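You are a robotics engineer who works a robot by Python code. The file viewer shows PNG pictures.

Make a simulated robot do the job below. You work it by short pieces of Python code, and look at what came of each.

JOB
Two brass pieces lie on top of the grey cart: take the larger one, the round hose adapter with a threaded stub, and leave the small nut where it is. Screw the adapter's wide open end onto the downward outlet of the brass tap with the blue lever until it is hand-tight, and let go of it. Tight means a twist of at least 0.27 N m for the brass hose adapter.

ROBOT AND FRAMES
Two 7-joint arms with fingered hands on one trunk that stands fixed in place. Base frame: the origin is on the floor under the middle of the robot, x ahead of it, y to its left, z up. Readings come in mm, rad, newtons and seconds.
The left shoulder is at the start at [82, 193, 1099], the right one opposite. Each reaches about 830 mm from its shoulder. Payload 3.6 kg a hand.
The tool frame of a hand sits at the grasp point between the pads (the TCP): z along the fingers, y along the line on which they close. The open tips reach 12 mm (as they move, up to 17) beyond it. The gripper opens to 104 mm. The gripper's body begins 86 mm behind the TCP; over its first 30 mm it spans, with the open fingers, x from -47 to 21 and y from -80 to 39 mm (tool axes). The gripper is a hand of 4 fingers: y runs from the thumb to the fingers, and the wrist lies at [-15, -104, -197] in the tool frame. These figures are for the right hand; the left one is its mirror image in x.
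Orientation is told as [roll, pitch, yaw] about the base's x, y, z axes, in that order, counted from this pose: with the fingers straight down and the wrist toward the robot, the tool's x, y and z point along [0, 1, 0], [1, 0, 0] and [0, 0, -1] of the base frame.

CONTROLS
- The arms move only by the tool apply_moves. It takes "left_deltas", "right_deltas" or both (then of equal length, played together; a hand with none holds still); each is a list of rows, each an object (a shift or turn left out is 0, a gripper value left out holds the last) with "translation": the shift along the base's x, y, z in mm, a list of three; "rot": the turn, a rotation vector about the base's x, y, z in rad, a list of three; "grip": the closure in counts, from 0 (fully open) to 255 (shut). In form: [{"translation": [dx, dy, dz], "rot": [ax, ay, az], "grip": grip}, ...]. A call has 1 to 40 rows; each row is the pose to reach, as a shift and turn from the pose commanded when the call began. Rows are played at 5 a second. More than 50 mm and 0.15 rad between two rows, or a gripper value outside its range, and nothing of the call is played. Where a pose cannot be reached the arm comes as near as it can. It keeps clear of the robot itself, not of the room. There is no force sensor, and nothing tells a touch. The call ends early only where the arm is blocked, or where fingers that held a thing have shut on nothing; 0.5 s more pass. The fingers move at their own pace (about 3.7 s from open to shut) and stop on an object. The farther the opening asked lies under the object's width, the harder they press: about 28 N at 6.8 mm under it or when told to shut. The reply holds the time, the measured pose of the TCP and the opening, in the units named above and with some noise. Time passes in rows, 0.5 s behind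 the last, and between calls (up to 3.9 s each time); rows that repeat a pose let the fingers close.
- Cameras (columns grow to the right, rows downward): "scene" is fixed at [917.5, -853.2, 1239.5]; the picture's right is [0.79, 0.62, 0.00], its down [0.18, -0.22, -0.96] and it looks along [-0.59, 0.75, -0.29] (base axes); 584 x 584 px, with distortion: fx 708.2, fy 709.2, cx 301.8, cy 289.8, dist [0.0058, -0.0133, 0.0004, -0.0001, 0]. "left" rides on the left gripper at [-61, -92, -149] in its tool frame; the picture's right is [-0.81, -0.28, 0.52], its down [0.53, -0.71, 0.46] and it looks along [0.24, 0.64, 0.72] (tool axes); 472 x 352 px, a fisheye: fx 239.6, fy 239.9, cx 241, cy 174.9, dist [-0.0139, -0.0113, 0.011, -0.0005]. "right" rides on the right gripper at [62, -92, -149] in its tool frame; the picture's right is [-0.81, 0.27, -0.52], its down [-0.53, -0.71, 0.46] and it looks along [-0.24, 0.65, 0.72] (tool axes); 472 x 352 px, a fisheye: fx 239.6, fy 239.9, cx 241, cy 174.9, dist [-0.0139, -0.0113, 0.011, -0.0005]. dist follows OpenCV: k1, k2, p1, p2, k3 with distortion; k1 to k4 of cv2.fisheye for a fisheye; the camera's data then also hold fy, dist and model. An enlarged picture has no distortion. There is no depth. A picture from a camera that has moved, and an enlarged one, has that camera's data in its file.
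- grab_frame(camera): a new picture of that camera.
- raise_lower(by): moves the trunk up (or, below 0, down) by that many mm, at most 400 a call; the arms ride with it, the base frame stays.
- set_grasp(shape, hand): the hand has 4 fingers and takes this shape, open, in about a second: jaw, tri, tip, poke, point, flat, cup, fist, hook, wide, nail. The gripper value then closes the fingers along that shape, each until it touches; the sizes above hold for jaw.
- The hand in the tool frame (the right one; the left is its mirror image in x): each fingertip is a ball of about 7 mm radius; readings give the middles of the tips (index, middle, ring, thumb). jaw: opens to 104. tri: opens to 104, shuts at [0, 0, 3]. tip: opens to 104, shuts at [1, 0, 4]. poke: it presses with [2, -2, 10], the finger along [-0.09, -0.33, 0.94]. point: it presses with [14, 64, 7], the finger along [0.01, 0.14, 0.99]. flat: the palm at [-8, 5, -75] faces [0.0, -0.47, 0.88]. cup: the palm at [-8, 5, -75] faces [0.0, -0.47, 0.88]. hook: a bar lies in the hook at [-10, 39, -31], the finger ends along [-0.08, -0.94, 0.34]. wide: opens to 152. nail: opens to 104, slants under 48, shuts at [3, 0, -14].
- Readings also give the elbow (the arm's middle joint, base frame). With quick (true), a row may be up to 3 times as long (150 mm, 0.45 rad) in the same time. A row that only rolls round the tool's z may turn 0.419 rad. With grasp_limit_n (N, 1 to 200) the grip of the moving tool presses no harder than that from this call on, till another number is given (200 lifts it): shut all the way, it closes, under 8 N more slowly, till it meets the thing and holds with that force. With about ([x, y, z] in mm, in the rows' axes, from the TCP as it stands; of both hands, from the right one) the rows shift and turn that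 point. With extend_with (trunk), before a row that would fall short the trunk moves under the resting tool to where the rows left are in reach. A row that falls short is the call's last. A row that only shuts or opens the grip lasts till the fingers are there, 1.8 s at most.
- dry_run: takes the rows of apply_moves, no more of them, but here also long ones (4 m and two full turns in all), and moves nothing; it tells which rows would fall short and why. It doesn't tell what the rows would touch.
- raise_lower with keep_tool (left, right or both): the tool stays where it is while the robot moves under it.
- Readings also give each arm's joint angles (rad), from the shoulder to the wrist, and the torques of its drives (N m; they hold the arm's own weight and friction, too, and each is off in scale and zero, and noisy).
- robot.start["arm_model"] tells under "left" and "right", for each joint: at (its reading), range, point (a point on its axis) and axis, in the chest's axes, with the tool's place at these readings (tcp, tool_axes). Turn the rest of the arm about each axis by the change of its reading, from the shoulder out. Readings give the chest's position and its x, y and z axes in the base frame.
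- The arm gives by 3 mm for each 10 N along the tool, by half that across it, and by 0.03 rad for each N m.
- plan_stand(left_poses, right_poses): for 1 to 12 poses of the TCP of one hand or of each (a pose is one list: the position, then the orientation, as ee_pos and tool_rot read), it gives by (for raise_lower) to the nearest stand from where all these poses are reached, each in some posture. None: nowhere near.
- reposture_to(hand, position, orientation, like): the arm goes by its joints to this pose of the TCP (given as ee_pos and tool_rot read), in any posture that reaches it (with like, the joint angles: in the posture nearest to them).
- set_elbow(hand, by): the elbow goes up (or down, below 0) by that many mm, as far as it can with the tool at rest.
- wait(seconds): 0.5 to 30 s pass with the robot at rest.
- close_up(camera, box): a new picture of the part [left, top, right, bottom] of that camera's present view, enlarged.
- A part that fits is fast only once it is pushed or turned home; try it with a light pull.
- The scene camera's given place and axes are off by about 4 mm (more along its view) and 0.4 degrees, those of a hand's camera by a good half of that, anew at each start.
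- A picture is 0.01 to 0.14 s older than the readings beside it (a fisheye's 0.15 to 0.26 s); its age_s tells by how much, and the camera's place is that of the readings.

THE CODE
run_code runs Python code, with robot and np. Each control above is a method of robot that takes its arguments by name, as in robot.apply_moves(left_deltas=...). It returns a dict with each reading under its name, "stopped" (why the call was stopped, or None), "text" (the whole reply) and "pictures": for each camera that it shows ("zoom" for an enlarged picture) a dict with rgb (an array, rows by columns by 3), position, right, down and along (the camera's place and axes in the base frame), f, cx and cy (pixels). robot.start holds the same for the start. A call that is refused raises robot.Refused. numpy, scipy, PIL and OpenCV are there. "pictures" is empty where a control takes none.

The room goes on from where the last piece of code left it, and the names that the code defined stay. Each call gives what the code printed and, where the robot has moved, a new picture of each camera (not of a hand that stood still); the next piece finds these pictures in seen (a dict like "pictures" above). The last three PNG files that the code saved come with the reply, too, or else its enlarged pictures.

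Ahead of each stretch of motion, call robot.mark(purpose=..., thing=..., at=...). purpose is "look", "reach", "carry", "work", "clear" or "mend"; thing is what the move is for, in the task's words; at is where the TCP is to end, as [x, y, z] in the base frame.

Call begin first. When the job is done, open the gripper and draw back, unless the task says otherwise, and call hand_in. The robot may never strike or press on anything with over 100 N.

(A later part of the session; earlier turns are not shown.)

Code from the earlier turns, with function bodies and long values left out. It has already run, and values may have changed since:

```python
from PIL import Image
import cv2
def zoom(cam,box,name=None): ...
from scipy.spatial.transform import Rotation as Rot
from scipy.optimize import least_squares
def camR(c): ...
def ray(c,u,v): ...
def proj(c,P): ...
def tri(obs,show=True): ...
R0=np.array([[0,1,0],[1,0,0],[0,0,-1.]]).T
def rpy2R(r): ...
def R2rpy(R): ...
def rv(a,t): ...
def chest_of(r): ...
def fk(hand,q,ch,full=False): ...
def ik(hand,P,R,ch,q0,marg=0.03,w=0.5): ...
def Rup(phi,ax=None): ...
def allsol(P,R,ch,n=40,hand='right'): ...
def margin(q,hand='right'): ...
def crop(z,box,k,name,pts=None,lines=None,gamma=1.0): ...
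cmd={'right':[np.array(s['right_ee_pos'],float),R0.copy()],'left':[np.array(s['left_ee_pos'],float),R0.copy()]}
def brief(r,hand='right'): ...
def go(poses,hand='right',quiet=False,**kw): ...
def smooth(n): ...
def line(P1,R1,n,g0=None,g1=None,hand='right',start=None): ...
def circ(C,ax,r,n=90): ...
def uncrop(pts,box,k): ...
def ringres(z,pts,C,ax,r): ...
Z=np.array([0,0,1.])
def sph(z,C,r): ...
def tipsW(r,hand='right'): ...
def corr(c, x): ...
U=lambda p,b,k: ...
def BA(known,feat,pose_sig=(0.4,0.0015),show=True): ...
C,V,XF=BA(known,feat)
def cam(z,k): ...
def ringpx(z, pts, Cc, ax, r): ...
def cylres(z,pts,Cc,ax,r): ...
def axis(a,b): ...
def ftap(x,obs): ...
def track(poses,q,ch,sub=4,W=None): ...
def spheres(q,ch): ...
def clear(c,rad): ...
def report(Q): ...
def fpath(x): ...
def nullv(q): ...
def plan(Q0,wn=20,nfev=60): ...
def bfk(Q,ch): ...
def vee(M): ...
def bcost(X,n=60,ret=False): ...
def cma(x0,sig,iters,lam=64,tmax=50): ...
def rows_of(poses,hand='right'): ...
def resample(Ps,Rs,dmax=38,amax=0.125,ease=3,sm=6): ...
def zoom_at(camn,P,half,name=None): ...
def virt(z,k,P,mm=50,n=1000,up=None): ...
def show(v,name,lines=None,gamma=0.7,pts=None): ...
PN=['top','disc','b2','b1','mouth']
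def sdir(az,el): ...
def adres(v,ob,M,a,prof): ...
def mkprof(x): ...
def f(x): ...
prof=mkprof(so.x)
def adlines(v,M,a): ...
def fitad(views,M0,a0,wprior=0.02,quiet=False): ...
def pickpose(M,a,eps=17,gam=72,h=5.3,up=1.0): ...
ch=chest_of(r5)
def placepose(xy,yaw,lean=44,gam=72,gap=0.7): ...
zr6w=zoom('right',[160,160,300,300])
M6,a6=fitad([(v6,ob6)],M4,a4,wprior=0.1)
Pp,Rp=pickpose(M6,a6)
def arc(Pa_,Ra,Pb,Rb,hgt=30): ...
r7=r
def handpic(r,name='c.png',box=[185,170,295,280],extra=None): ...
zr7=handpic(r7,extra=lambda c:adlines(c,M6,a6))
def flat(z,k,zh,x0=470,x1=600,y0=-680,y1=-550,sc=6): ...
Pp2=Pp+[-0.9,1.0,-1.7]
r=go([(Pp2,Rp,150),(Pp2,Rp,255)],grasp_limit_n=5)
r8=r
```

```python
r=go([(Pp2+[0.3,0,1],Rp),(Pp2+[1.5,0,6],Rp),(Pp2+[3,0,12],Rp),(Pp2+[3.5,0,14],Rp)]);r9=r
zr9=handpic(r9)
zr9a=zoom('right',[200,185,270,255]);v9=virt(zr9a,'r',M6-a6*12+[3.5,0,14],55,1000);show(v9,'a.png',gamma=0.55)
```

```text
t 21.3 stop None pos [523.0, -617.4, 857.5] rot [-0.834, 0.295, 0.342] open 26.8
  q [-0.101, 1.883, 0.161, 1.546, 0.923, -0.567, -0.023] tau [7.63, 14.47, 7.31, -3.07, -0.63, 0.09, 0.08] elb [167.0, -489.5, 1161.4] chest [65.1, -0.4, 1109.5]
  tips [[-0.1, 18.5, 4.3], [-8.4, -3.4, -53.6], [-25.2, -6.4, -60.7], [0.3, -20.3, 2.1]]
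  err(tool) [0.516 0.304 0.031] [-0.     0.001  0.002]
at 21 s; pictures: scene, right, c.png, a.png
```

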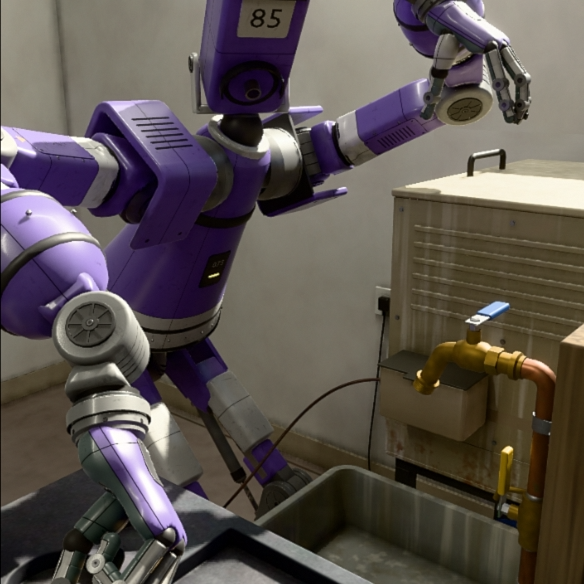

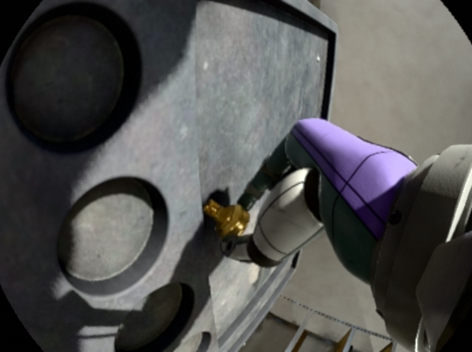

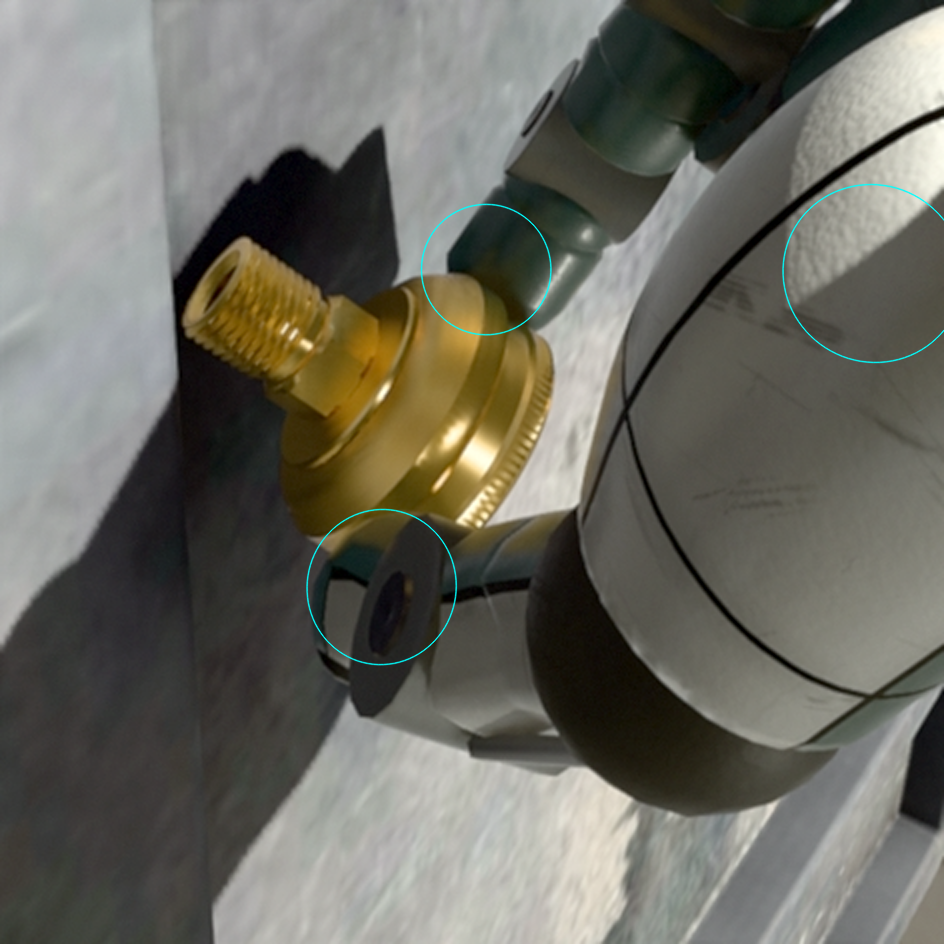

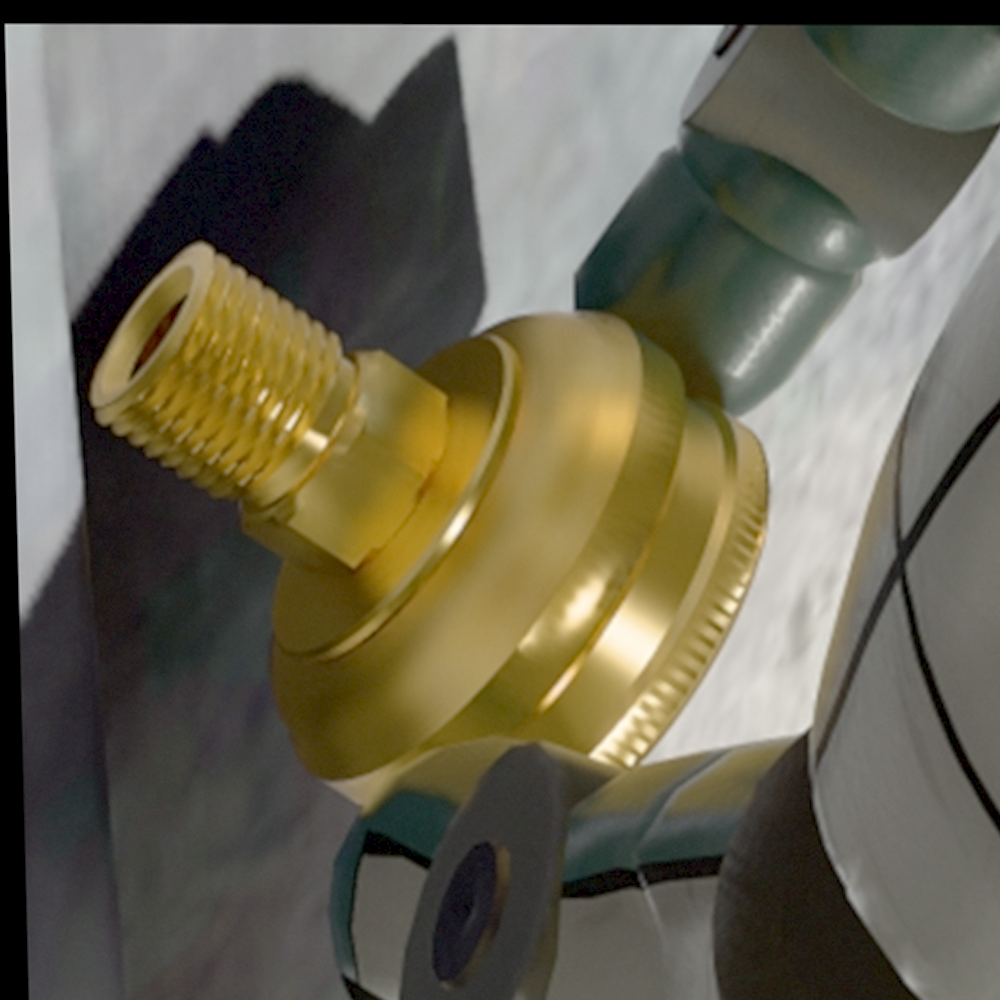

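```python
ob9={'top':[(200,241),(165,265),(120,320),(95,375),(95,407),(130,392),(180,340),(208,285),(212,255)],
 'disc':[(420,365),(460,340),(495,338),(505,380),(488,445),(445,520),(385,600),(325,648),(285,650),(273,610),(285,565)],
 'b2':[(620,315),(642,360),(632,440),(590,540),(525,640),(450,720),(380,768),(335,779)],
 'b1':[(672,358),(686,400),(675,470),(640,560),(590,635),(525,710)],
 'mouth':[(758,442),(769,490),(755,570),(715,660),(670,730),(640,763)]}
M9,a9=fitad([(v9,ob9)],M6+[3,0,14],a6,wprior=0.03)
for n in PN: print(n,'lowest',circ(M9-a9*prof[n][0],a9,prof[n][1])[:,2].min().round(1))
P9,R9=cmd['right'];print('tool: a',R9.T@a9,'M',R9.T@(M9-P9),'elev',np.degrees(np.arcsin(a9[2])))
for t in tipsW(r9)[[0,3]]:
    d=t-M9;h=-d@a9;print(t,'h',h.round(1),'radial',R9.T@(d+h*a9).round(1))
zr9b=zoom('right',[200,185,270,255]);v9b=virt(zr9b,'r',M6-a6*12+[3.5,0,14],55,1000);show(v9b,'a.png',adlines(v9b,M9,a9),gamma=0.55)
```

```text
M [ 524.427 -625.708  857.601] a [ 0.41  -0.639  0.651] rms 0.152 sd [0.284 0.241 0.218 0.006 0.005]
top lowest 832.7
disc lowest 839.5
b2 lowest 839.0
b1 lowest 841.4
mouth lowest 846.6
tool: a [-0.995 -0.027  0.097] M [-4.815 -1.117  6.405] elev 40.59296987145508
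[ 539.995 -614.802  849.428] h 5.9 radial [-0.725 19.752 -1.497]
[ 504.708 -625.349  861.839] h 5.6 radial [  0.097 -19.008  -3.755]
at 21 s; pictures: a.png
```

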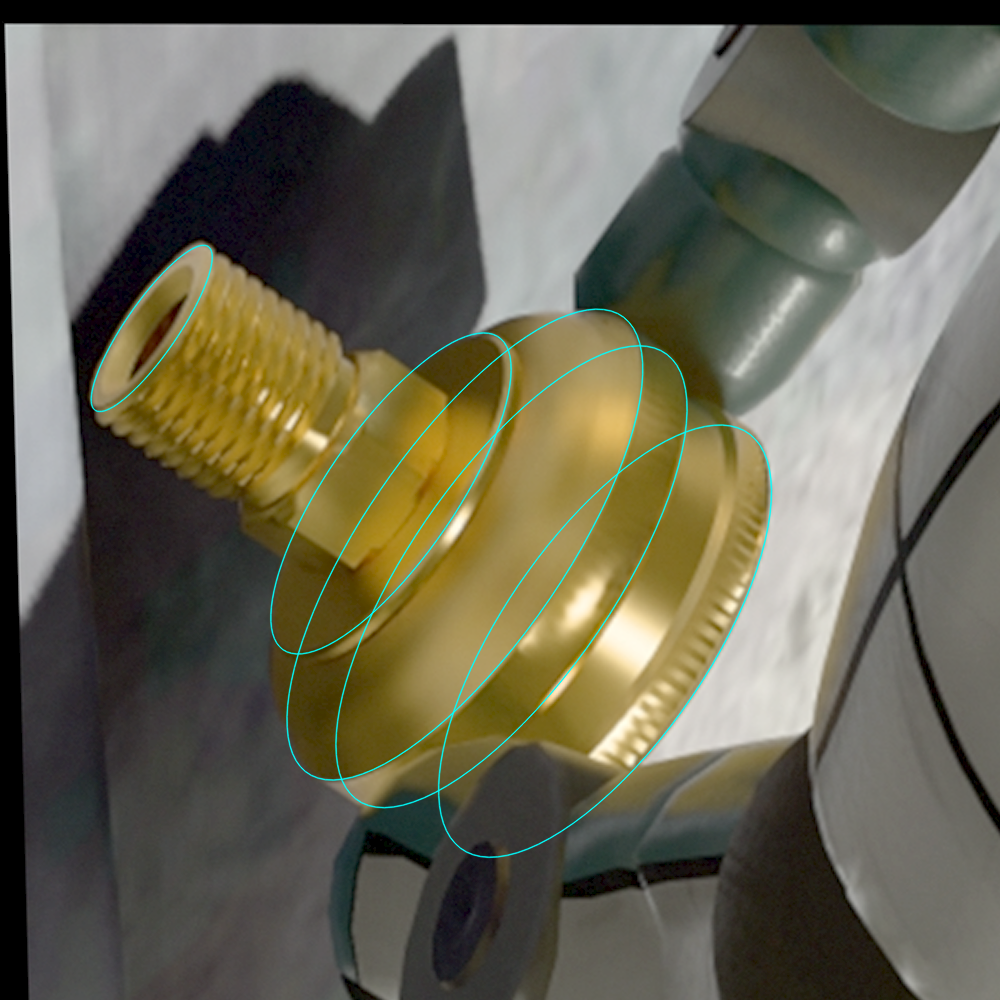

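```python
aT=R9.T@a9;MT=R9.T@(M9-P9);q9=np.array(r9['right_joint angles'])
def placepose(xy,yaw,lean=53,gap=0.7):
    R=rv(Z,np.radians(yaw))@R0@rv([0,1,0],np.radians(lean));c=circ(R@MT,R@aT,14.4);low=c[c[:,2].argmin()]
    return np.r_[xy,824+gap]-low,R
for xy in ([560,-490],[560,-530],[590,-570],[600,-500]):
  for yaw in (-25,-40,-60,-70,-80):
    Pl,Rl=placepose(xy,yaw);pp=line(Pl+[0,0,15],Rl,16)
    Q2=track(pp+[(Pl,Rl)],q9,ch,sub=3);print(xy,yaw,'rot',Rot.from_matrix(Rl@R9.T).magnitude().round(2),'maxdq',np.abs(np.diff(Q2[:,:7],axis=0)).max().round(2),'minq6',np.abs(Q2[:,5]).min().round(2),Q2[-1].round(2))
```

```text
Traceback (most recent call last):
  File "code49", line 9, in <module>
    Q2=track(pp+[(Pl,Rl)],q9,ch,sub=3);print(xy,yaw,'rot',Rot.from_matrix(Rl@R9.T).magnitude().round(2),'maxdq',np.abs(np.diff(Q2[:,:7],axis=0)).max().round(2),'minq6',np.abs(Q2[:,5]).min().round(2),Q2[-1].round(2))
                                                          ^^^^^^^^^^^^^^^^^^^^^^^^^^^^^^^^^^^^^^^^^^
AttributeError: 'float' object has no attribute 'round'
at 21 s; pictures: none, as the robot has not moved
```

```python
for xy in ([560,-490],[560,-530],[590,-570],[600,-500]):
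  for yaw in (-25,-40,-60,-70,-80):
    Pl,Rl=placepose(xy,yaw);pp=line(Pl+[0,0,15],Rl,16)
    Q2=track(pp+[(Pl,Rl)],q9,ch,sub=3);print(xy,yaw,'rot',round(Rot.from_matrix(Rl@R9.T).magnitude(),2),'maxdq',np.abs(np.diff(Q2[:,:7],axis=0)).max().round(2),'minq6',np.abs(Q2[:,5]).min().round(2),Q2[-1].round(2))
```

```text
[560, -490] -25 rot 2.0 maxdq 0.4 minq6 0.53 [-1.12  1.68  1.27  1.23  2.83 -0.56 -0.29 26.93]
[560, -490] -40 rot 2.12 maxdq 0.57 minq6 0.19 [-1.12  1.59  1.22  1.47  2.83 -0.19 -0.17  9.27]
[560, -490] -60 rot 2.29 maxdq 0.2 minq6 0.51 [ 0.27  1.03  0.31  1.75  0.69 -0.6   1.56  0.  ]
[560, -490] -70 rot 2.39 maxdq 0.24 minq6 0.57 [ 0.31  0.97  0.27  1.85  0.37 -0.78  1.88  0.  ]
[560, -490] -80 rot 2.49 maxdq 0.29 minq6 0.57 [ 0.34  1.17  0.04  1.92  0.14 -0.96  2.4   0.  ]
[560, -530] -25 rot 2.0 maxdq 0.34 minq6 0.52 [-1.12  1.71  1.28  1.07  2.83 -0.68 -0.31 37.29]
[560, -530] -40 rot 2.12 maxdq 0.54 minq6 0.31 [-1.12  1.61  1.24  1.32  2.83 -0.31 -0.17 17.86]
[560, -530] -60 rot 2.29 maxdq 0.2 minq6 0.42 [ 0.24  1.13  0.29  1.61  0.87 -0.48  1.47  0.  ]
[560, -530] -70 rot 2.39 maxdq 0.23 minq6 0.54 [ 0.3   1.01  0.31  1.73  0.5  -0.69  1.77  0.  ]
[560, -530] -80 rot 2.49 maxdq 0.27 minq6 0.57 [ 0.32  1.08  0.18  1.81  0.23 -0.86  2.18  0.  ]
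[590, -570] -25 rot 2.0 maxdq 0.29 minq6 0.5 [-1.12  1.84  1.29  0.8   2.83 -0.8  -0.3  54.31]
[590, -570] -40 rot 2.12 maxdq 0.25 minq6 0.44 [-1.12  1.74  1.25  1.05  2.83 -0.44 -0.15 30.09]
[590, -570] -60 rot 2.29 maxdq 0.19 minq6 0.04 [-0.37  1.83  0.17  1.35  2.    0.21  1.12  0.  ]
[590, -570] -70 rot 2.39 maxdq 0.36 minq6 0.3 [-0.73  1.67  0.76  1.49  0.07 -0.34  2.92  0.  ]
[590, -570] -80 rot 2.49 maxdq 0.33 minq6 0.49 [-0.69  1.7   0.72  1.59  0.14 -0.61  2.97  0.  ]
[600, -500] -25 rot 2.0 maxdq 0.25 minq6 0.51 [-1.12  1.81  1.28  1.05  2.83 -0.61 -0.26 33.17]
[600, -500] -40 rot 2.12 maxdq 0.27 minq6 0.24 [-1.12  1.72  1.23  1.3   2.83 -0.24 -0.13 12.25]
[600, -500] -60 rot 2.29 maxdq 0.38 minq6 0.27 [-0.83  1.68  0.88  1.59  0.03 -0.31  2.87  0.  ]
[600, -500] -70 rot 2.39 maxdq 0.35 minq6 0.46 [-0.69  1.72  0.72  1.69  0.07 -0.57  2.97  0.  ]
[600, -500] -80 rot 2.49 maxdq 0.33 minq6 0.57 [-0.92  1.75  0.97  1.76  0.15 -0.84  2.97  0.01]
at 21 s; pictures: none, as the robot has not moved
```

```python
Pl,Rl=placepose([562,-495],-62);print(Pl,Rl@aT)
w=Rot.from_matrix(Rl@R9.T).as_rotvec()
ts=np.linspace(0,1,21);Pb=Pl+[0,0,9]
pp=resample([P9+(Pb-P9)*t+[0,0,16*np.sin(np.pi*t)] for t in ts],[Rot.from_rotvec(w*t).as_matrix()@R9 for t in ts],dmax=14,amax=0.13,ease=3)
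Q2=track(pp+[(Pl,Rl)],q9,ch);report(Q2[::2])
print([round(min((p+R@(MT-aT*32))[2]-5.5,(p+R@(MT-aT*5))[2]-15.5)-824) for p,R in pp])
d=robot.dry_run(right_deltas=rows_of(pp+[(Pl,Rl)]));print(d['text'])
if 'every row' in d['text']:
    robot.mark(purpose='mend',thing='brass hose adapter',at=[float(x) for x in Pl])
    r=go(pp);r10=r;zr10=handpic(r10)
    P,R=cmd['right'];zr10a=zoom('right',[200,185,270,255]);v10=virt(zr10a,'r',P+R@(MT-aT*12),55,1000);show(v10,'a.png',adlines(v10,P+R@MT,R@aT),gamma=0.55)
```

```text
[ 549.288 -501.896  839.915] [-0.473 -0.221 -0.853]
[-0.09  1.88  0.16  1.54  0.94 -0.57 -0.02  0.  ] [ 523. -616.  859.] z [ 0.1 -0.7 -0.7] y [ 0.9  0.3 -0.3] elb [ 166. -489. 1159.] wr [ 423. -510. 1028.] cart 1 -4
[-0.07  1.85  0.19  1.54  1.02 -0.57  0.03  0.  ] [ 525. -608.  861.] z [ 0.  -0.7 -0.7] y [ 0.9  0.3 -0.2] elb [ 159. -492. 1155.] wr [ 422. -513. 1036.] cart 0 0
[-0.04  1.79  0.23  1.54  1.11 -0.58  0.13  0.  ] [ 528. -595.  865.] z [ 0.  -0.5 -0.9] y [ 1.   0.1 -0. ] elb [ 148. -496. 1145.] wr [ 419. -519. 1045.] cart 0 4
[-0.    1.73  0.27  1.54  1.16 -0.59  0.26  0.  ] [ 531. -582.  868.] z [ 0.1 -0.4 -0.9] y [1.  0.  0.1] elb [ 137. -500. 1131.] wr [ 413. -525. 1049.] cart 0 6
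[ 0.02  1.66  0.31  1.56  1.17 -0.59  0.43  0.  ] [ 534. -569.  870.] z [ 0.1 -0.2 -1. ] y [ 1.  -0.2  0.2] elb [ 124. -503. 1114.] wr [ 404. -529. 1047.] cart 0 8
[ 0.05  1.57  0.33  1.58  1.14 -0.59  0.63  0.  ] [ 537. -557.  869.] z [ 0.2 -0.  -1. ] y [ 0.9 -0.3  0.2] elb [ 111. -505. 1094.] wr [ 394. -530. 1039.] cart 0 7
[ 0.07  1.49  0.34  1.62  1.07 -0.58  0.86  0.  ] [ 540. -544.  867.] z [ 0.3  0.1 -0.9] y [ 0.8 -0.5  0.2] elb [  98. -505. 1072.] wr [ 383. -528. 1025.] cart 0 5
[ 0.13  1.38  0.32  1.66  0.96 -0.57  1.12  0.  ] [ 543. -531.  862.] z [ 0.4  0.2 -0.9] y [ 0.7 -0.6  0.2] elb [  86. -501. 1042.] wr [ 372. -521. 1007.] cart 0 1
[ 0.22  1.23  0.31  1.71  0.83 -0.61  1.33  0.  ] [ 546. -518.  857.] z [ 0.6  0.3 -0.8] y [ 0.6 -0.8  0.1] elb [  74. -490.  998.] wr [ 363. -509.  985.] cart 0 -5
[ 0.28  1.07  0.33  1.75  0.71 -0.65  1.5   0.  ] [ 548. -507.  851.] z [ 0.7  0.4 -0.7] y [ 0.5 -0.9  0. ] elb [  67. -471.  954.] wr [ 356. -495.  965.] cart 0 -10
[ 0.31  0.99  0.34  1.77  0.66 -0.67  1.56  0.  ] [ 549. -502.  849.] z [ 0.7  0.4 -0.6] y [ 0.5 -0.9 -0. ] elb [  66. -460.  935.] wr [ 353. -488.  956.] cart 0 -12
[8, 10, 12, 15, 19, 22, 23, 24, 24, 24, 24, 23, 21, 20, 18, 15, 13, 10, 8, 7, 6]
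every row is in reach
right fingertips at the last pose, as now bent (base frame): [[562.0, -517.0, 838.0], [506.0, -521.0, 867.0], [491.0, -526.0, 857.0], [542.0, -483.0, 840.0]]
time: 25.6
left_ee_pos: [494.4, 14.7, 1196.4]
left_tool_rot: [0.0, -0.001, 0.002]
left_opening: 103.7
left_shape: jaw
left_fingertips: [[-6.2, 57.8, 3.6], [11.1, 58.7, 4.2], [27.7, 60.2, -0.2], [0.1, -58.9, 2.1]]
left_joint angles: [2.525, 0.305, -1.047, 1.607, 1.314, -2.011, 1.18]
left_joint torques: [13.83, 0.92, 4.55, -1.56, -0.66, 0.25, 0.06]
left_elbow: [358.4, 258.8, 1224.6]
right_ee_pos: [549.3, -502.9, 850.4]
right_tool_rot: [0.902, -0.013, -1.067]
right_opening: 14.1
right_shape: tip
right_fingertips: [[1.4, 13.2, 4.2], [-7.7, -3.4, -46.9], [-24.6, -7.1, -55.0], [0.3, -13.9, 3.0]]
right_joint angles: [0.288, 1.044, 0.321, 1.765, 0.672, -0.656, 1.581]
right_joint torques: [5.23, 16.25, 7.95, 4.2, -0.41, 1.0, 0.03]
right_elbow: [65.9, -468.9, 947.2]
right joints allow a turn about the tool's z of: [2.618, -2.094]
trunk travel left (down, up): [-330.0, 206.0]
chest position: [65.2, -0.4, 1109.2]
chest axes: [[0.8413, 0.0, -0.5405], [0.0, 1.0, 0.0], [0.5405, 0.0, 0.8413]]
stopped in row 21 (right hand): the held thing left the tool; the commanded pose is now the measured one
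t 25.6 stop stopped in row 21 (right hand): the held thing left the tool; the commanded pose is now the measured one pos [549.3, -502.9, 850.4] rot [0.902, -0.013, -1.067] open 14.1
  q [0.288, 1.044, 0.321, 1.765, 0.672, -0.656, 1.581] tau [5.23, 16.25, 7.95, 4.2, -0.41, 1.0, 0.03] elb [65.9, -468.9, 947.2] chest [65.2, -0.4, 1109.2]
  tips [[1.4, 13.2, 4.2], [-7.7, -3.4, -46.9], [-24.6, -7.1, -55.0], [0.3, -13.9, 3.0]]
  err(tool) [ 58.269  62.941 -81.17 ] [-0.349  1.59   1.6  ]
at 26 s; pictures: scene, right, c.png, a.png
```

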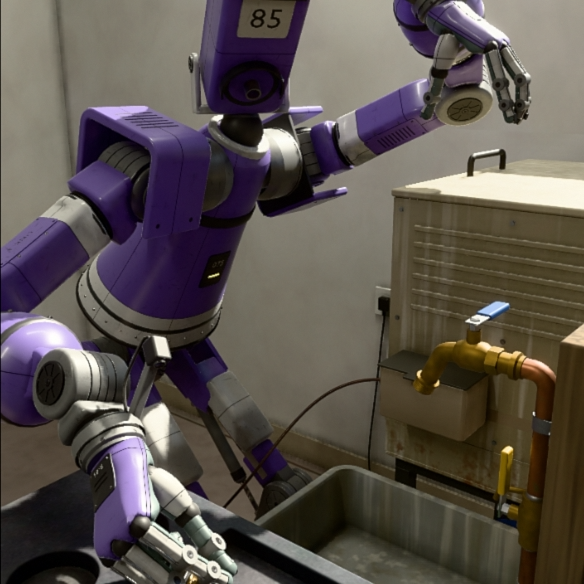

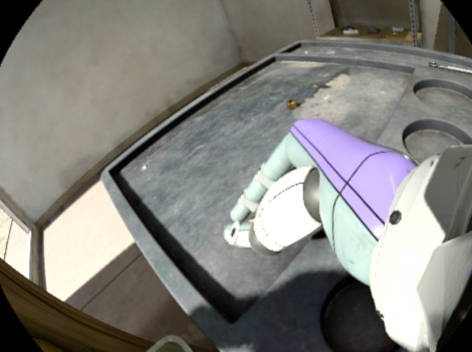

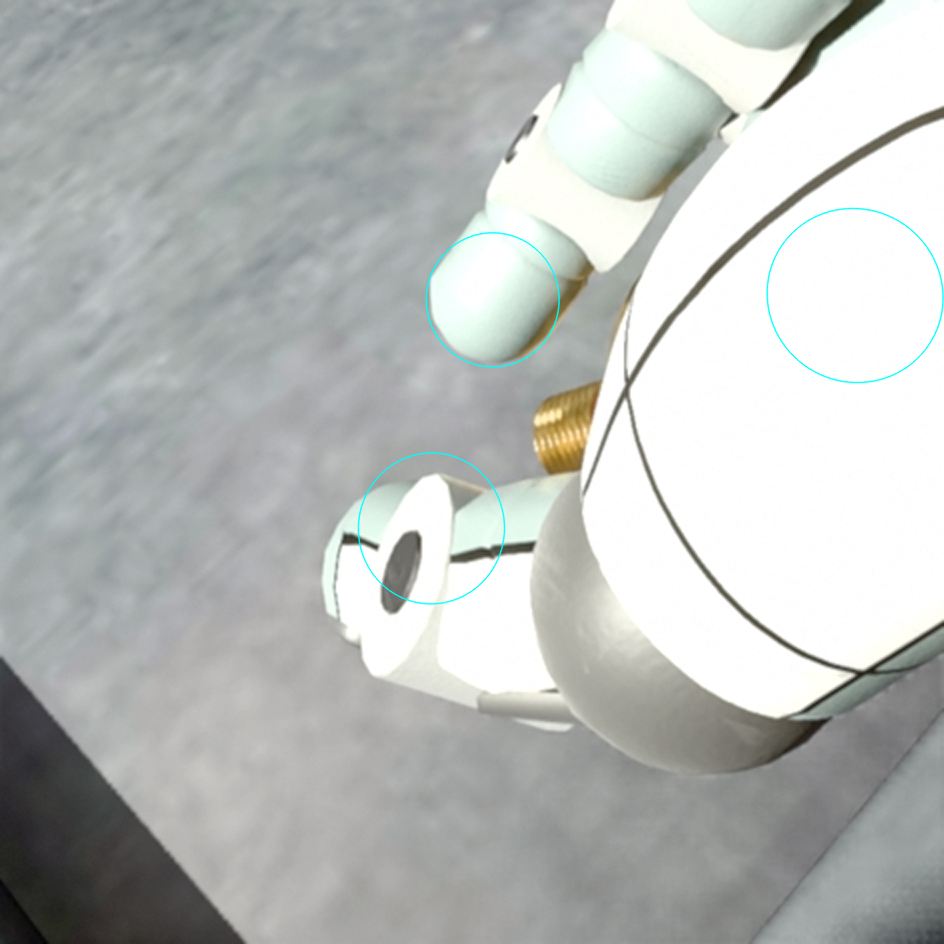

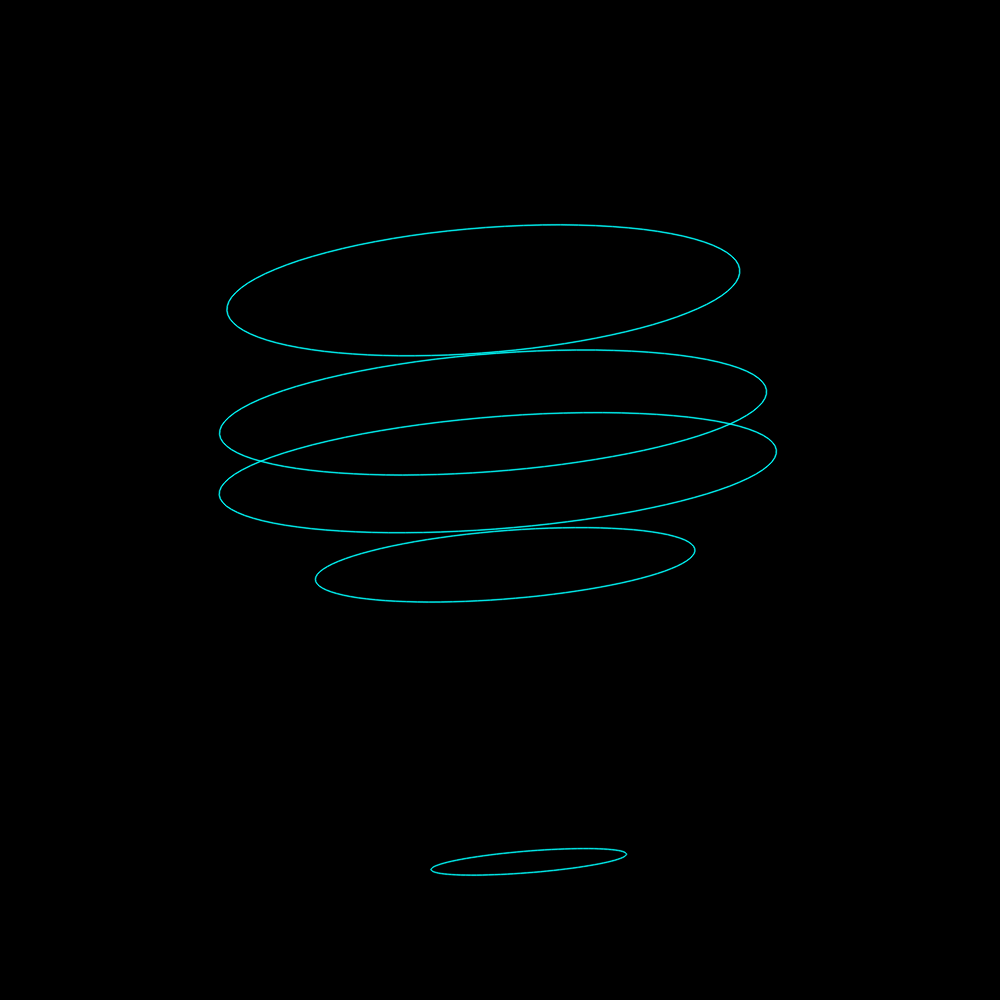

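```python
def sync(r): cmd['right']=[np.array(r['right_ee_pos']),rpy2R(r['right_tool_rot'])]
sync(r10)
zr10=handpic(r10,box=[190,150,350,310])
zs10=zoom('scene',[145,487,242,584]);crop(zs10,[0,200,584,584],2,'a.png',gamma=0.6,lines=[sph(cam(zs10,'s'),t,7) for t in tipsW(r10)])
zl10=zoom('left',[432,105,472,145],'b.png')
```

```text
at 26 s; pictures: c.png, a.png, b.png
```

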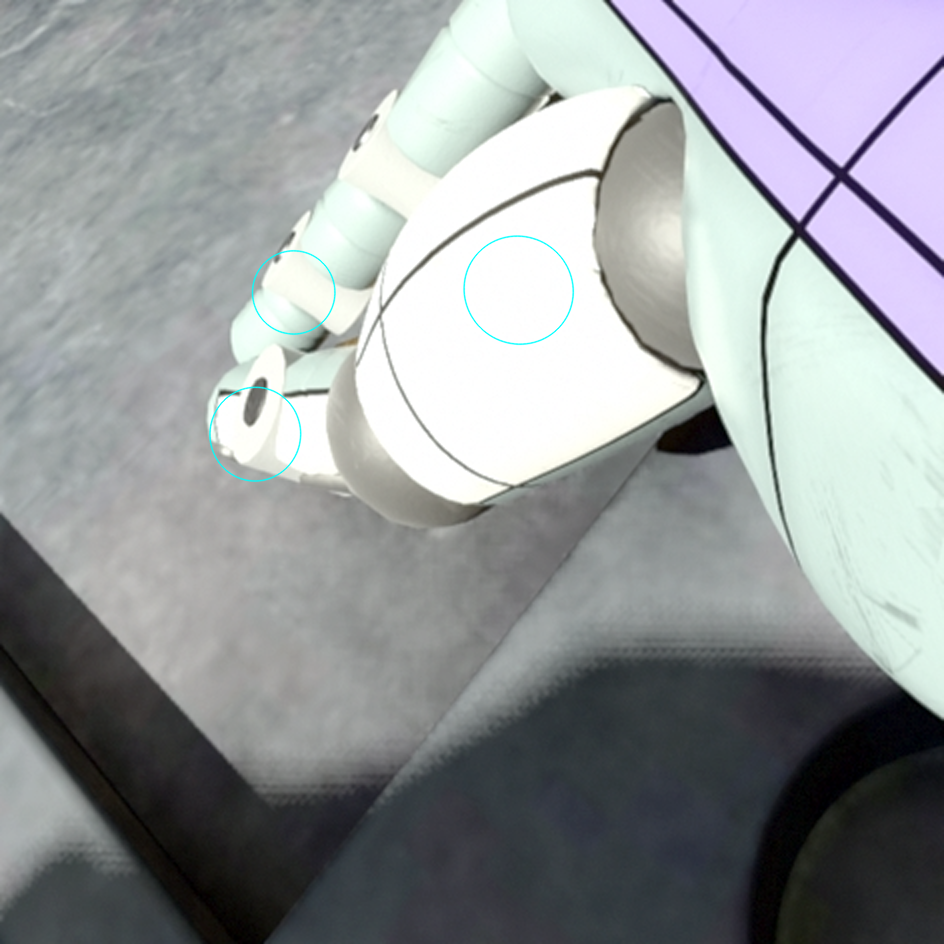

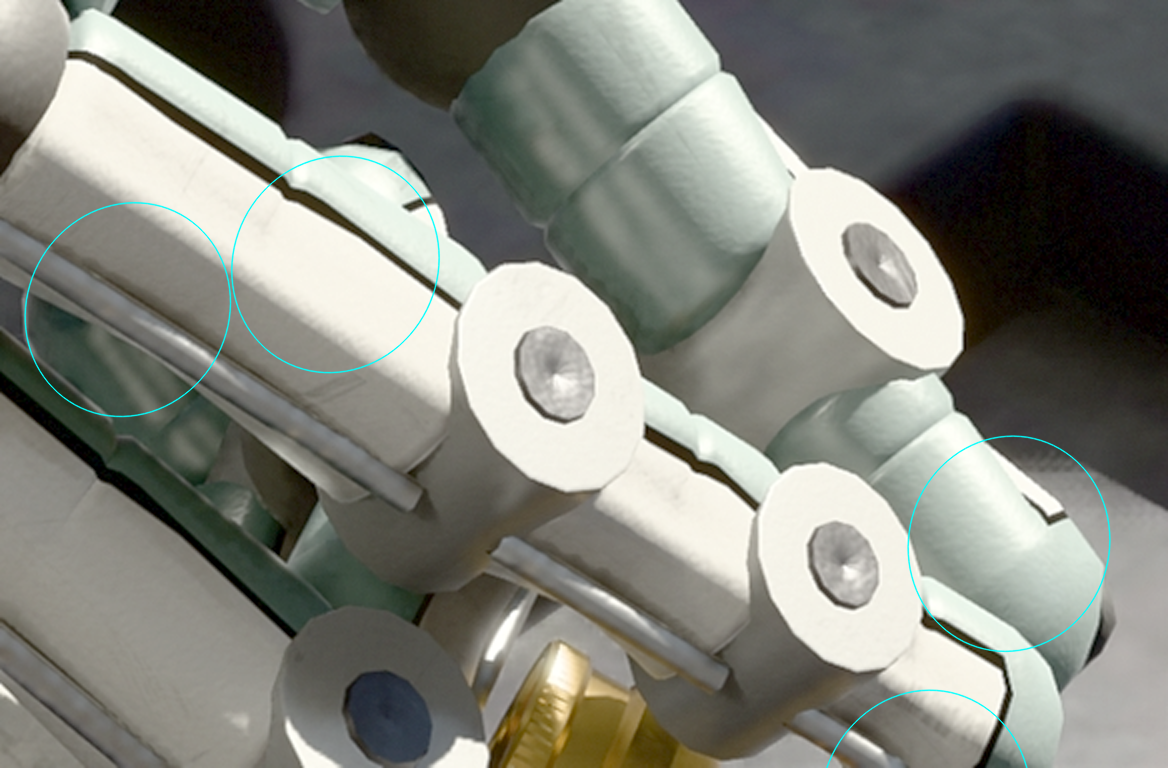

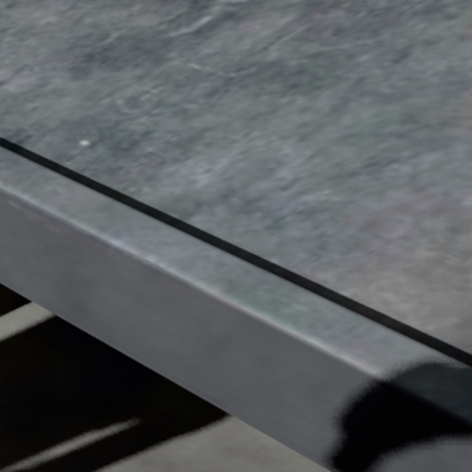

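```python
c=dict(zr10);c.update(f=zr9['f'],cx=zr9['cx'],cy=zr9['cy']);c=cam(c,'r')
p,d=ray(c,552/2,434/2);Se=p+d*(829-p[2])/d[2];print('stub end',Se)
p,d=ray(c,590/2,425/2);print('stub mid',p+d*(831.3-p[2])/d[2])
cs_=cam(zs10,'s')
for uv,zz in [((555,645),855),((632,690),852)]:
    p,d=ray(cs_,*U(uv,[0,200],2));print(p+d*(zz-p[2])/d[2])
L=[]
pts=uncrop([(492,755),(515,700),(540,658),(558,641)],[0,200],2)
def pose(x): a=sdir(x[2],np.radians(28));return np.r_[x[:2],829]+a*32,a
so=least_squares(lambda x:np.r_[ringpx(cs_,pts,*pose(x),14.3),0.3*(x[:2]-Se[:2])],np.r_[Se[:2],np.radians(205)]);print(so.x,np.degrees(so.x[2]),so.fun)
M10,a10=pose(so.x);print(M10,a10)
crop(zs10,[100,400,500,584],3,'a.png',gamma=0.6,lines=adlines(cs_,M10,a10))
P,R=cmd['right'];print('in tool',R.T@(M10-P),R.T@a10)
```

```text
stub end [ 556.468 -510.471  829.   ]
stub mid [ 551.888 -512.958  831.3  ]
[ 534.06  -521.902  855.   ]
[ 538.586 -519.287  852.   ]
[ 556.209 -510.454    3.848] 220.45716363947258 [-0.202  0.12   0.179 -0.069 -0.078  0.005]
[ 534.71  -528.788  844.023] [-0.672 -0.573  0.469]
in tool [-20.833  15.544 -15.75 ] [-0.17   0.184 -0.968]
at 26 s; pictures: a.png
```

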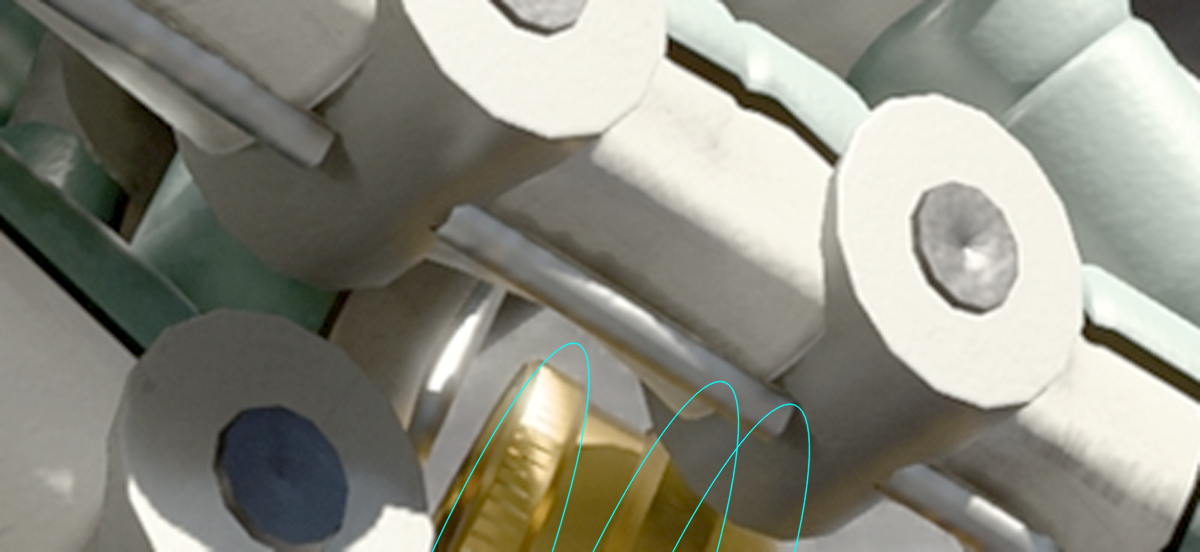

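```python
def Ryl(yaw,lean): return rv(Z,np.radians(yaw))@R0@rv([0,1,0],np.radians(lean))
q10=np.array(r10['right_joint angles']);P10,R10=cmd['right']
Rs=Ryl(-60,-36);Ps=np.array([553,-512,834.])-Rs[:,2]*35
w=Rot.from_matrix(Rs@R10.T).as_rotvec()
way=[(P10,0),(P10+[-1,0,14],0),(P10+[0,0,30],0.05),(P10+[5,0,40],0.3),(Ps+[-5,0,18],0.7),(Ps,1)]
pp=resample([a for a,b in way],[Rot.from_rotvec(w*b).as_matrix()@R10 for a,b in way],dmax=14,amax=0.135,ease=2)
pp=[(p,R,g) for (p,R),g in zip(pp,np.interp(np.arange(len(pp)),[3,9],[255,190]))]
back=[(np.array([553,-512,834.]),Rs)]+line([530,-525,852],Ryl(-60,58),12,start=[np.array([553,-512,834.]),Rs])
Q2=track(pp+back,q10,ch);report(Q2[::2])
d=robot.dry_run(right_deltas=rows_of(pp+back));print(d['text'])
```

```text
[ 0.28  1.05  0.33  1.77  0.68 -0.67  1.58  0.  ] [ 549. -503.  855.] z [ 0.7  0.4 -0.6] y [ 0.5 -0.9  0. ] elb [  66. -468.  950.] wr [ 354. -489.  964.] cart 0 -6
[ 0.29  1.14  0.34  1.81  0.72 -0.79  1.6   0.  ] [ 549. -503.  878.] z [ 0.6  0.3 -0.7] y [ 0.5 -0.9  0. ] elb [  75. -481.  975.] wr [ 364. -484. 1001.] cart 0 16
[ 0.59  1.34  0.02  1.78  0.79 -1.02  1.59  0.  ] [ 553. -503.  887.] z [ 0.5  0.2 -0.9] y [ 0.5 -0.9  0. ] elb [ 112. -497. 1027.] wr [ 400. -467. 1046.] cart 0 26
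[ 1.06  1.2  -0.28  1.7   0.7  -1.39  1.35  0.  ] [ 557. -503.  888.] z [ 0.3  0.1 -1. ] y [ 0.5 -0.9  0. ] elb [ 164. -480. 1005.] wr [ 443. -444. 1071.] cart 0 26
[ 1.34  1.05 -0.48  1.55  0.56 -1.64  1.16  0.  ] [ 562. -502.  884.] z [ 0.  0. -1.] y [ 0.5 -0.9  0. ] elb [ 217. -457.  997.] wr [ 492. -420. 1079.] cart 0 22
[ 1.53  0.91 -0.66  1.37  0.41 -1.79  1.    0.  ] [ 566. -502.  878.] z [-0.2 -0.1 -1. ] y [ 0.5 -0.9  0. ] elb [ 263. -429. 1000.] wr [ 541. -394. 1072.] cart 0 16
[ 1.66  0.78 -0.82  1.13  0.28 -1.86  0.85  0.  ] [ 569. -502.  867.] z [-0.4 -0.2 -0.9] y [ 0.5 -0.9  0. ] elb [ 302. -396. 1006.] wr [ 587. -371. 1048.] cart 0 6
[ 1.71  0.7  -0.9   0.99  0.22 -1.87  0.79  0.  ] [ 571. -502.  862.] z [-0.5 -0.3 -0.8] y [ 0.5 -0.9  0. ] elb [ 320. -376. 1010.] wr [ 608. -359. 1031.] cart 0 1
[ 1.61  0.77 -0.87  1.1   0.25 -1.84  0.85  0.  ] [ 553. -512.  834.] z [-0.5 -0.3 -0.8] y [ 0.5 -0.9  0. ] elb [ 297. -395.  994.] wr [ 585. -373. 1006.] cart 0 -27
[ 1.49  0.9  -0.73  1.31  0.37 -1.78  0.97  0.  ] [ 549. -514.  837.] z [-0.3 -0.2 -0.9] y [ 0.5 -0.9  0. ] elb [ 262. -426.  990.] wr [ 547. -395. 1026.] cart 0 -25
[ 1.23  1.1  -0.5   1.55  0.58 -1.55  1.2   0.  ] [ 544. -517.  841.] z [-0. -0. -1.] y [ 0.5 -0.9  0. ] elb [ 197. -465.  993.] wr [ 481. -433. 1038.] cart 0 -21
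[ 0.74  1.39 -0.25  1.71  0.8  -1.02  1.54  0.  ] [ 539. -520.  845.] z [ 0.3  0.2 -0.9] y [ 0.5 -0.9 -0. ] elb [ 121. -498. 1040.] wr [ 409. -475. 1021.] cart 0 -17
[ 0.7   1.7  -0.64  1.74  0.44 -0.37  2.41  0.01] [ 534. -523.  849.] z [ 0.6  0.3 -0.7] y [ 0.5 -0.9 -0. ] elb [ 102. -505. 1124.] wr [ 355. -506.  982.] cart 0 -12
[ 2.03  1.67 -1.96  1.72 -0.15 -0.24  2.97  0.03] [ 530. -525.  852.] z [ 0.7  0.4 -0.6] y [ 0.5 -0.9 -0. ] elb [  76. -506. 1088.] wr [ 329. -520.  949.] cart 0 -9
every row is in reach
right fingertips at the last pose, as now bent (base frame): [[537.0, -527.0, 851.0], [491.0, -543.0, 870.0], [475.0, -549.0, 860.0], [529.0, -518.0, 851.0]]
at 26 s; pictures: scene
```

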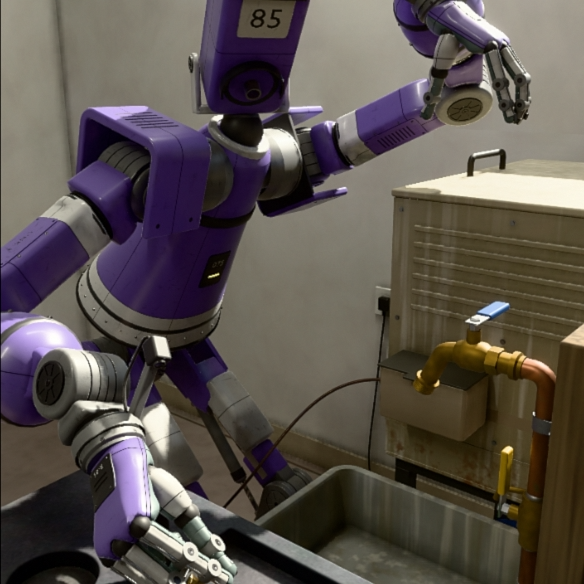

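```python
Rs=Ryl(-58,-30);Ps=np.array([555,-512,834.])-Rs[:,2]*30
w=Rot.from_matrix(Rs@R10.T).as_rotvec()
way=[(P10,0),(P10+[-1,0,14],0),(P10+[0,0,28],0.05),(P10+[5,0,36],0.3),(Ps+[-5,0,18],0.7),(Ps,1)]
pp=resample([a for a,b in way],[Rot.from_rotvec(w*b).as_matrix()@R10 for a,b in way],dmax=14,amax=0.135,ease=3)
pp=[(p,R,g) for (p,R),g in zip(pp,np.interp(np.arange(len(pp)),[3,9],[255,195]))]
robot.mark(purpose='mend',thing='brass hose adapter',at=[553,-512,834])
r=go(pp);r11=r
zr11=handpic(r11,box=[170,170,290,290])
zr11a=zoom_at('right',M10-a10*15,35);v11=virt(zr11a,'r',M10-a10*15,60,1000);show(v11,'a.png',gamma=0.7)
```

```text
t 29.9 stop None pos [568.1, -503.5, 860.4] rot [-0.524, -0.001, -1.01] open 21.6
  q [1.642, 0.777, -0.829, 1.136, 0.267, -1.841, 0.826] tau [12.64, 5.3, 5.29, 3.36, -0.96, 0.07, 0.08] elb [301.4, -393.6, 1000.1] chest [65.1, -0.3, 1109.3]
  tips [[-0.3, 18.9, 4.3], [-8.7, -4.7, -47.2], [-25.1, -6.8, -55.7], [-1.3, -19.7, 3.9]]
  err(tool) [ 0.322 -0.266 -0.67 ] [-0.002 -0.    -0.001]
at 30 s; pictures: scene, right, c.png, a.png
```

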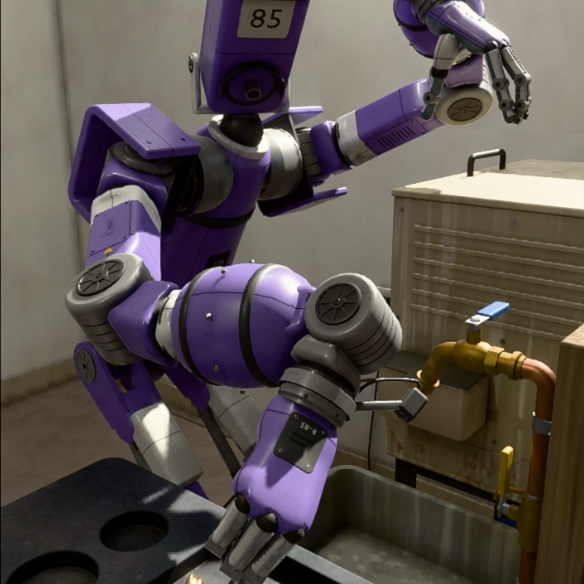

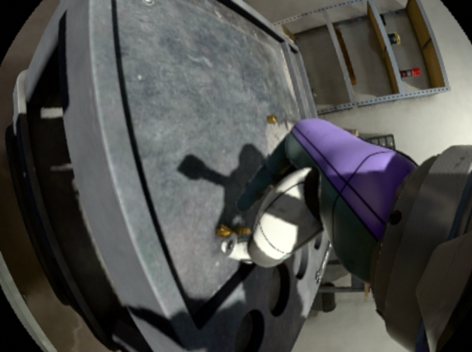

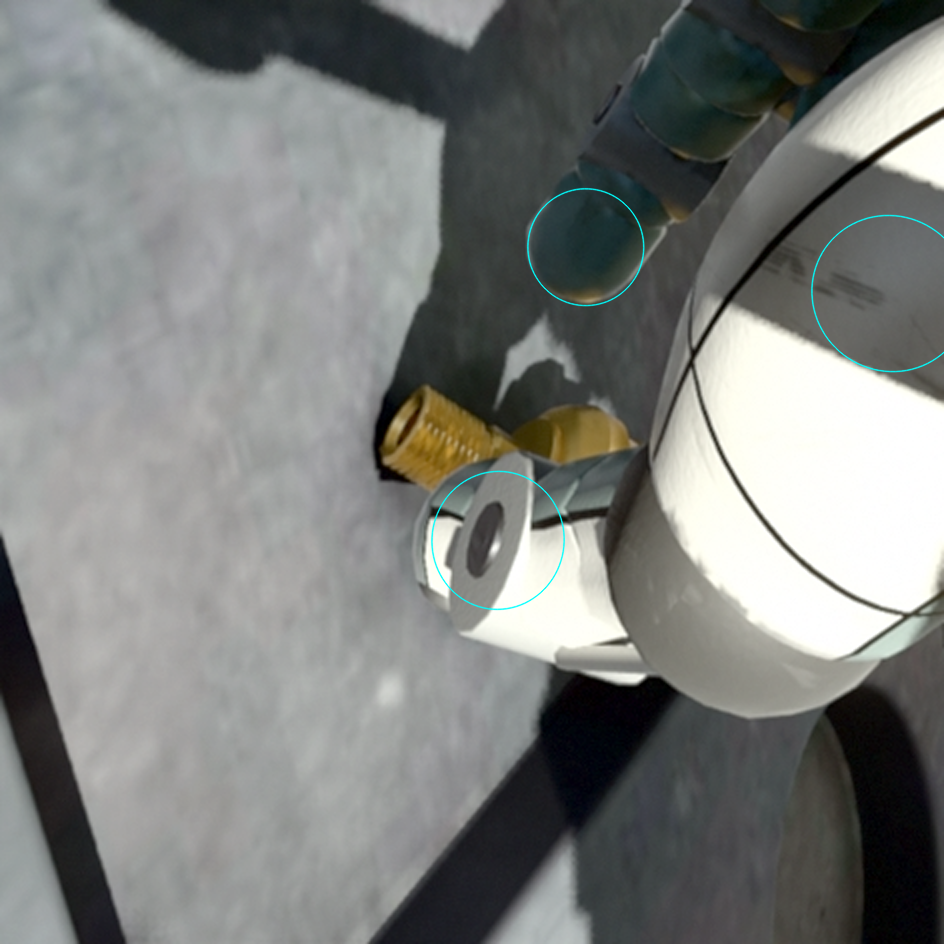

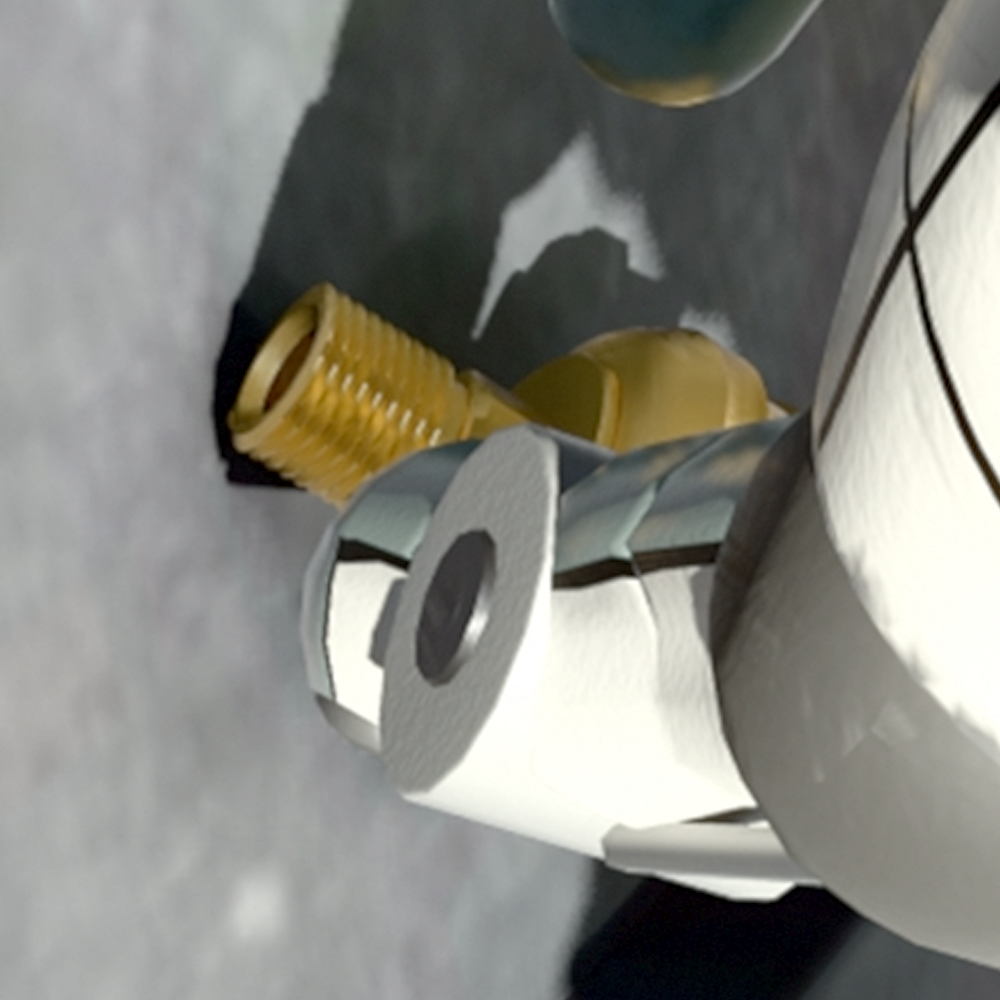

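```python
zs11=zoom('scene',[150,487,247,584]);vs11=virt(zs11,'s',M10-a10*5+[0,0,8],40,800);show(vs11,'b.png')
ob11={'top':[(325,284),(290,305),(255,355),(231,410),(238,442),(275,420),(315,365),(332,315)],
 'disc':[(515,388),(550,363),(580,355),(603,375),(605,410)],
 'b2':[(725,365),(728,420)],'b1':[(755,372),(768,410)]}
def lying(views,S0,az0,el=28):
    def pose(x): a=sdir(x[3],np.radians(el));return x[:3]+a*32.03,a
    so=least_squares(lambda x:np.r_[np.concatenate([adres(v,ob,*pose(x),prof) for v,ob in views]),(x[2]-829)*0.5],np.r_[S0,np.radians(az0)],x_scale='jac')
    print(so.x[:3],np.degrees(so.x[3]),so.fun.std());return pose(so.x)
M11,a11=lying([(v11,ob11)],Se,210)
show(v11,'a.png',adlines(v11,M11,a11));show(vs11,'b.png',adlines(vs11,M11,a11))
p,d=ray(v11,258,908);print('white spot',p+d*(824-p[2])/d[2],XF['spot'])
```

```text
[ 556.827 -513.525  828.905] 209.8058765431337 0.10410260211427438
white spot [ 525.306 -503.413  824.   ] [ 525.011 -503.986  824.022]
at 30 s; pictures: a.png, b.png
```

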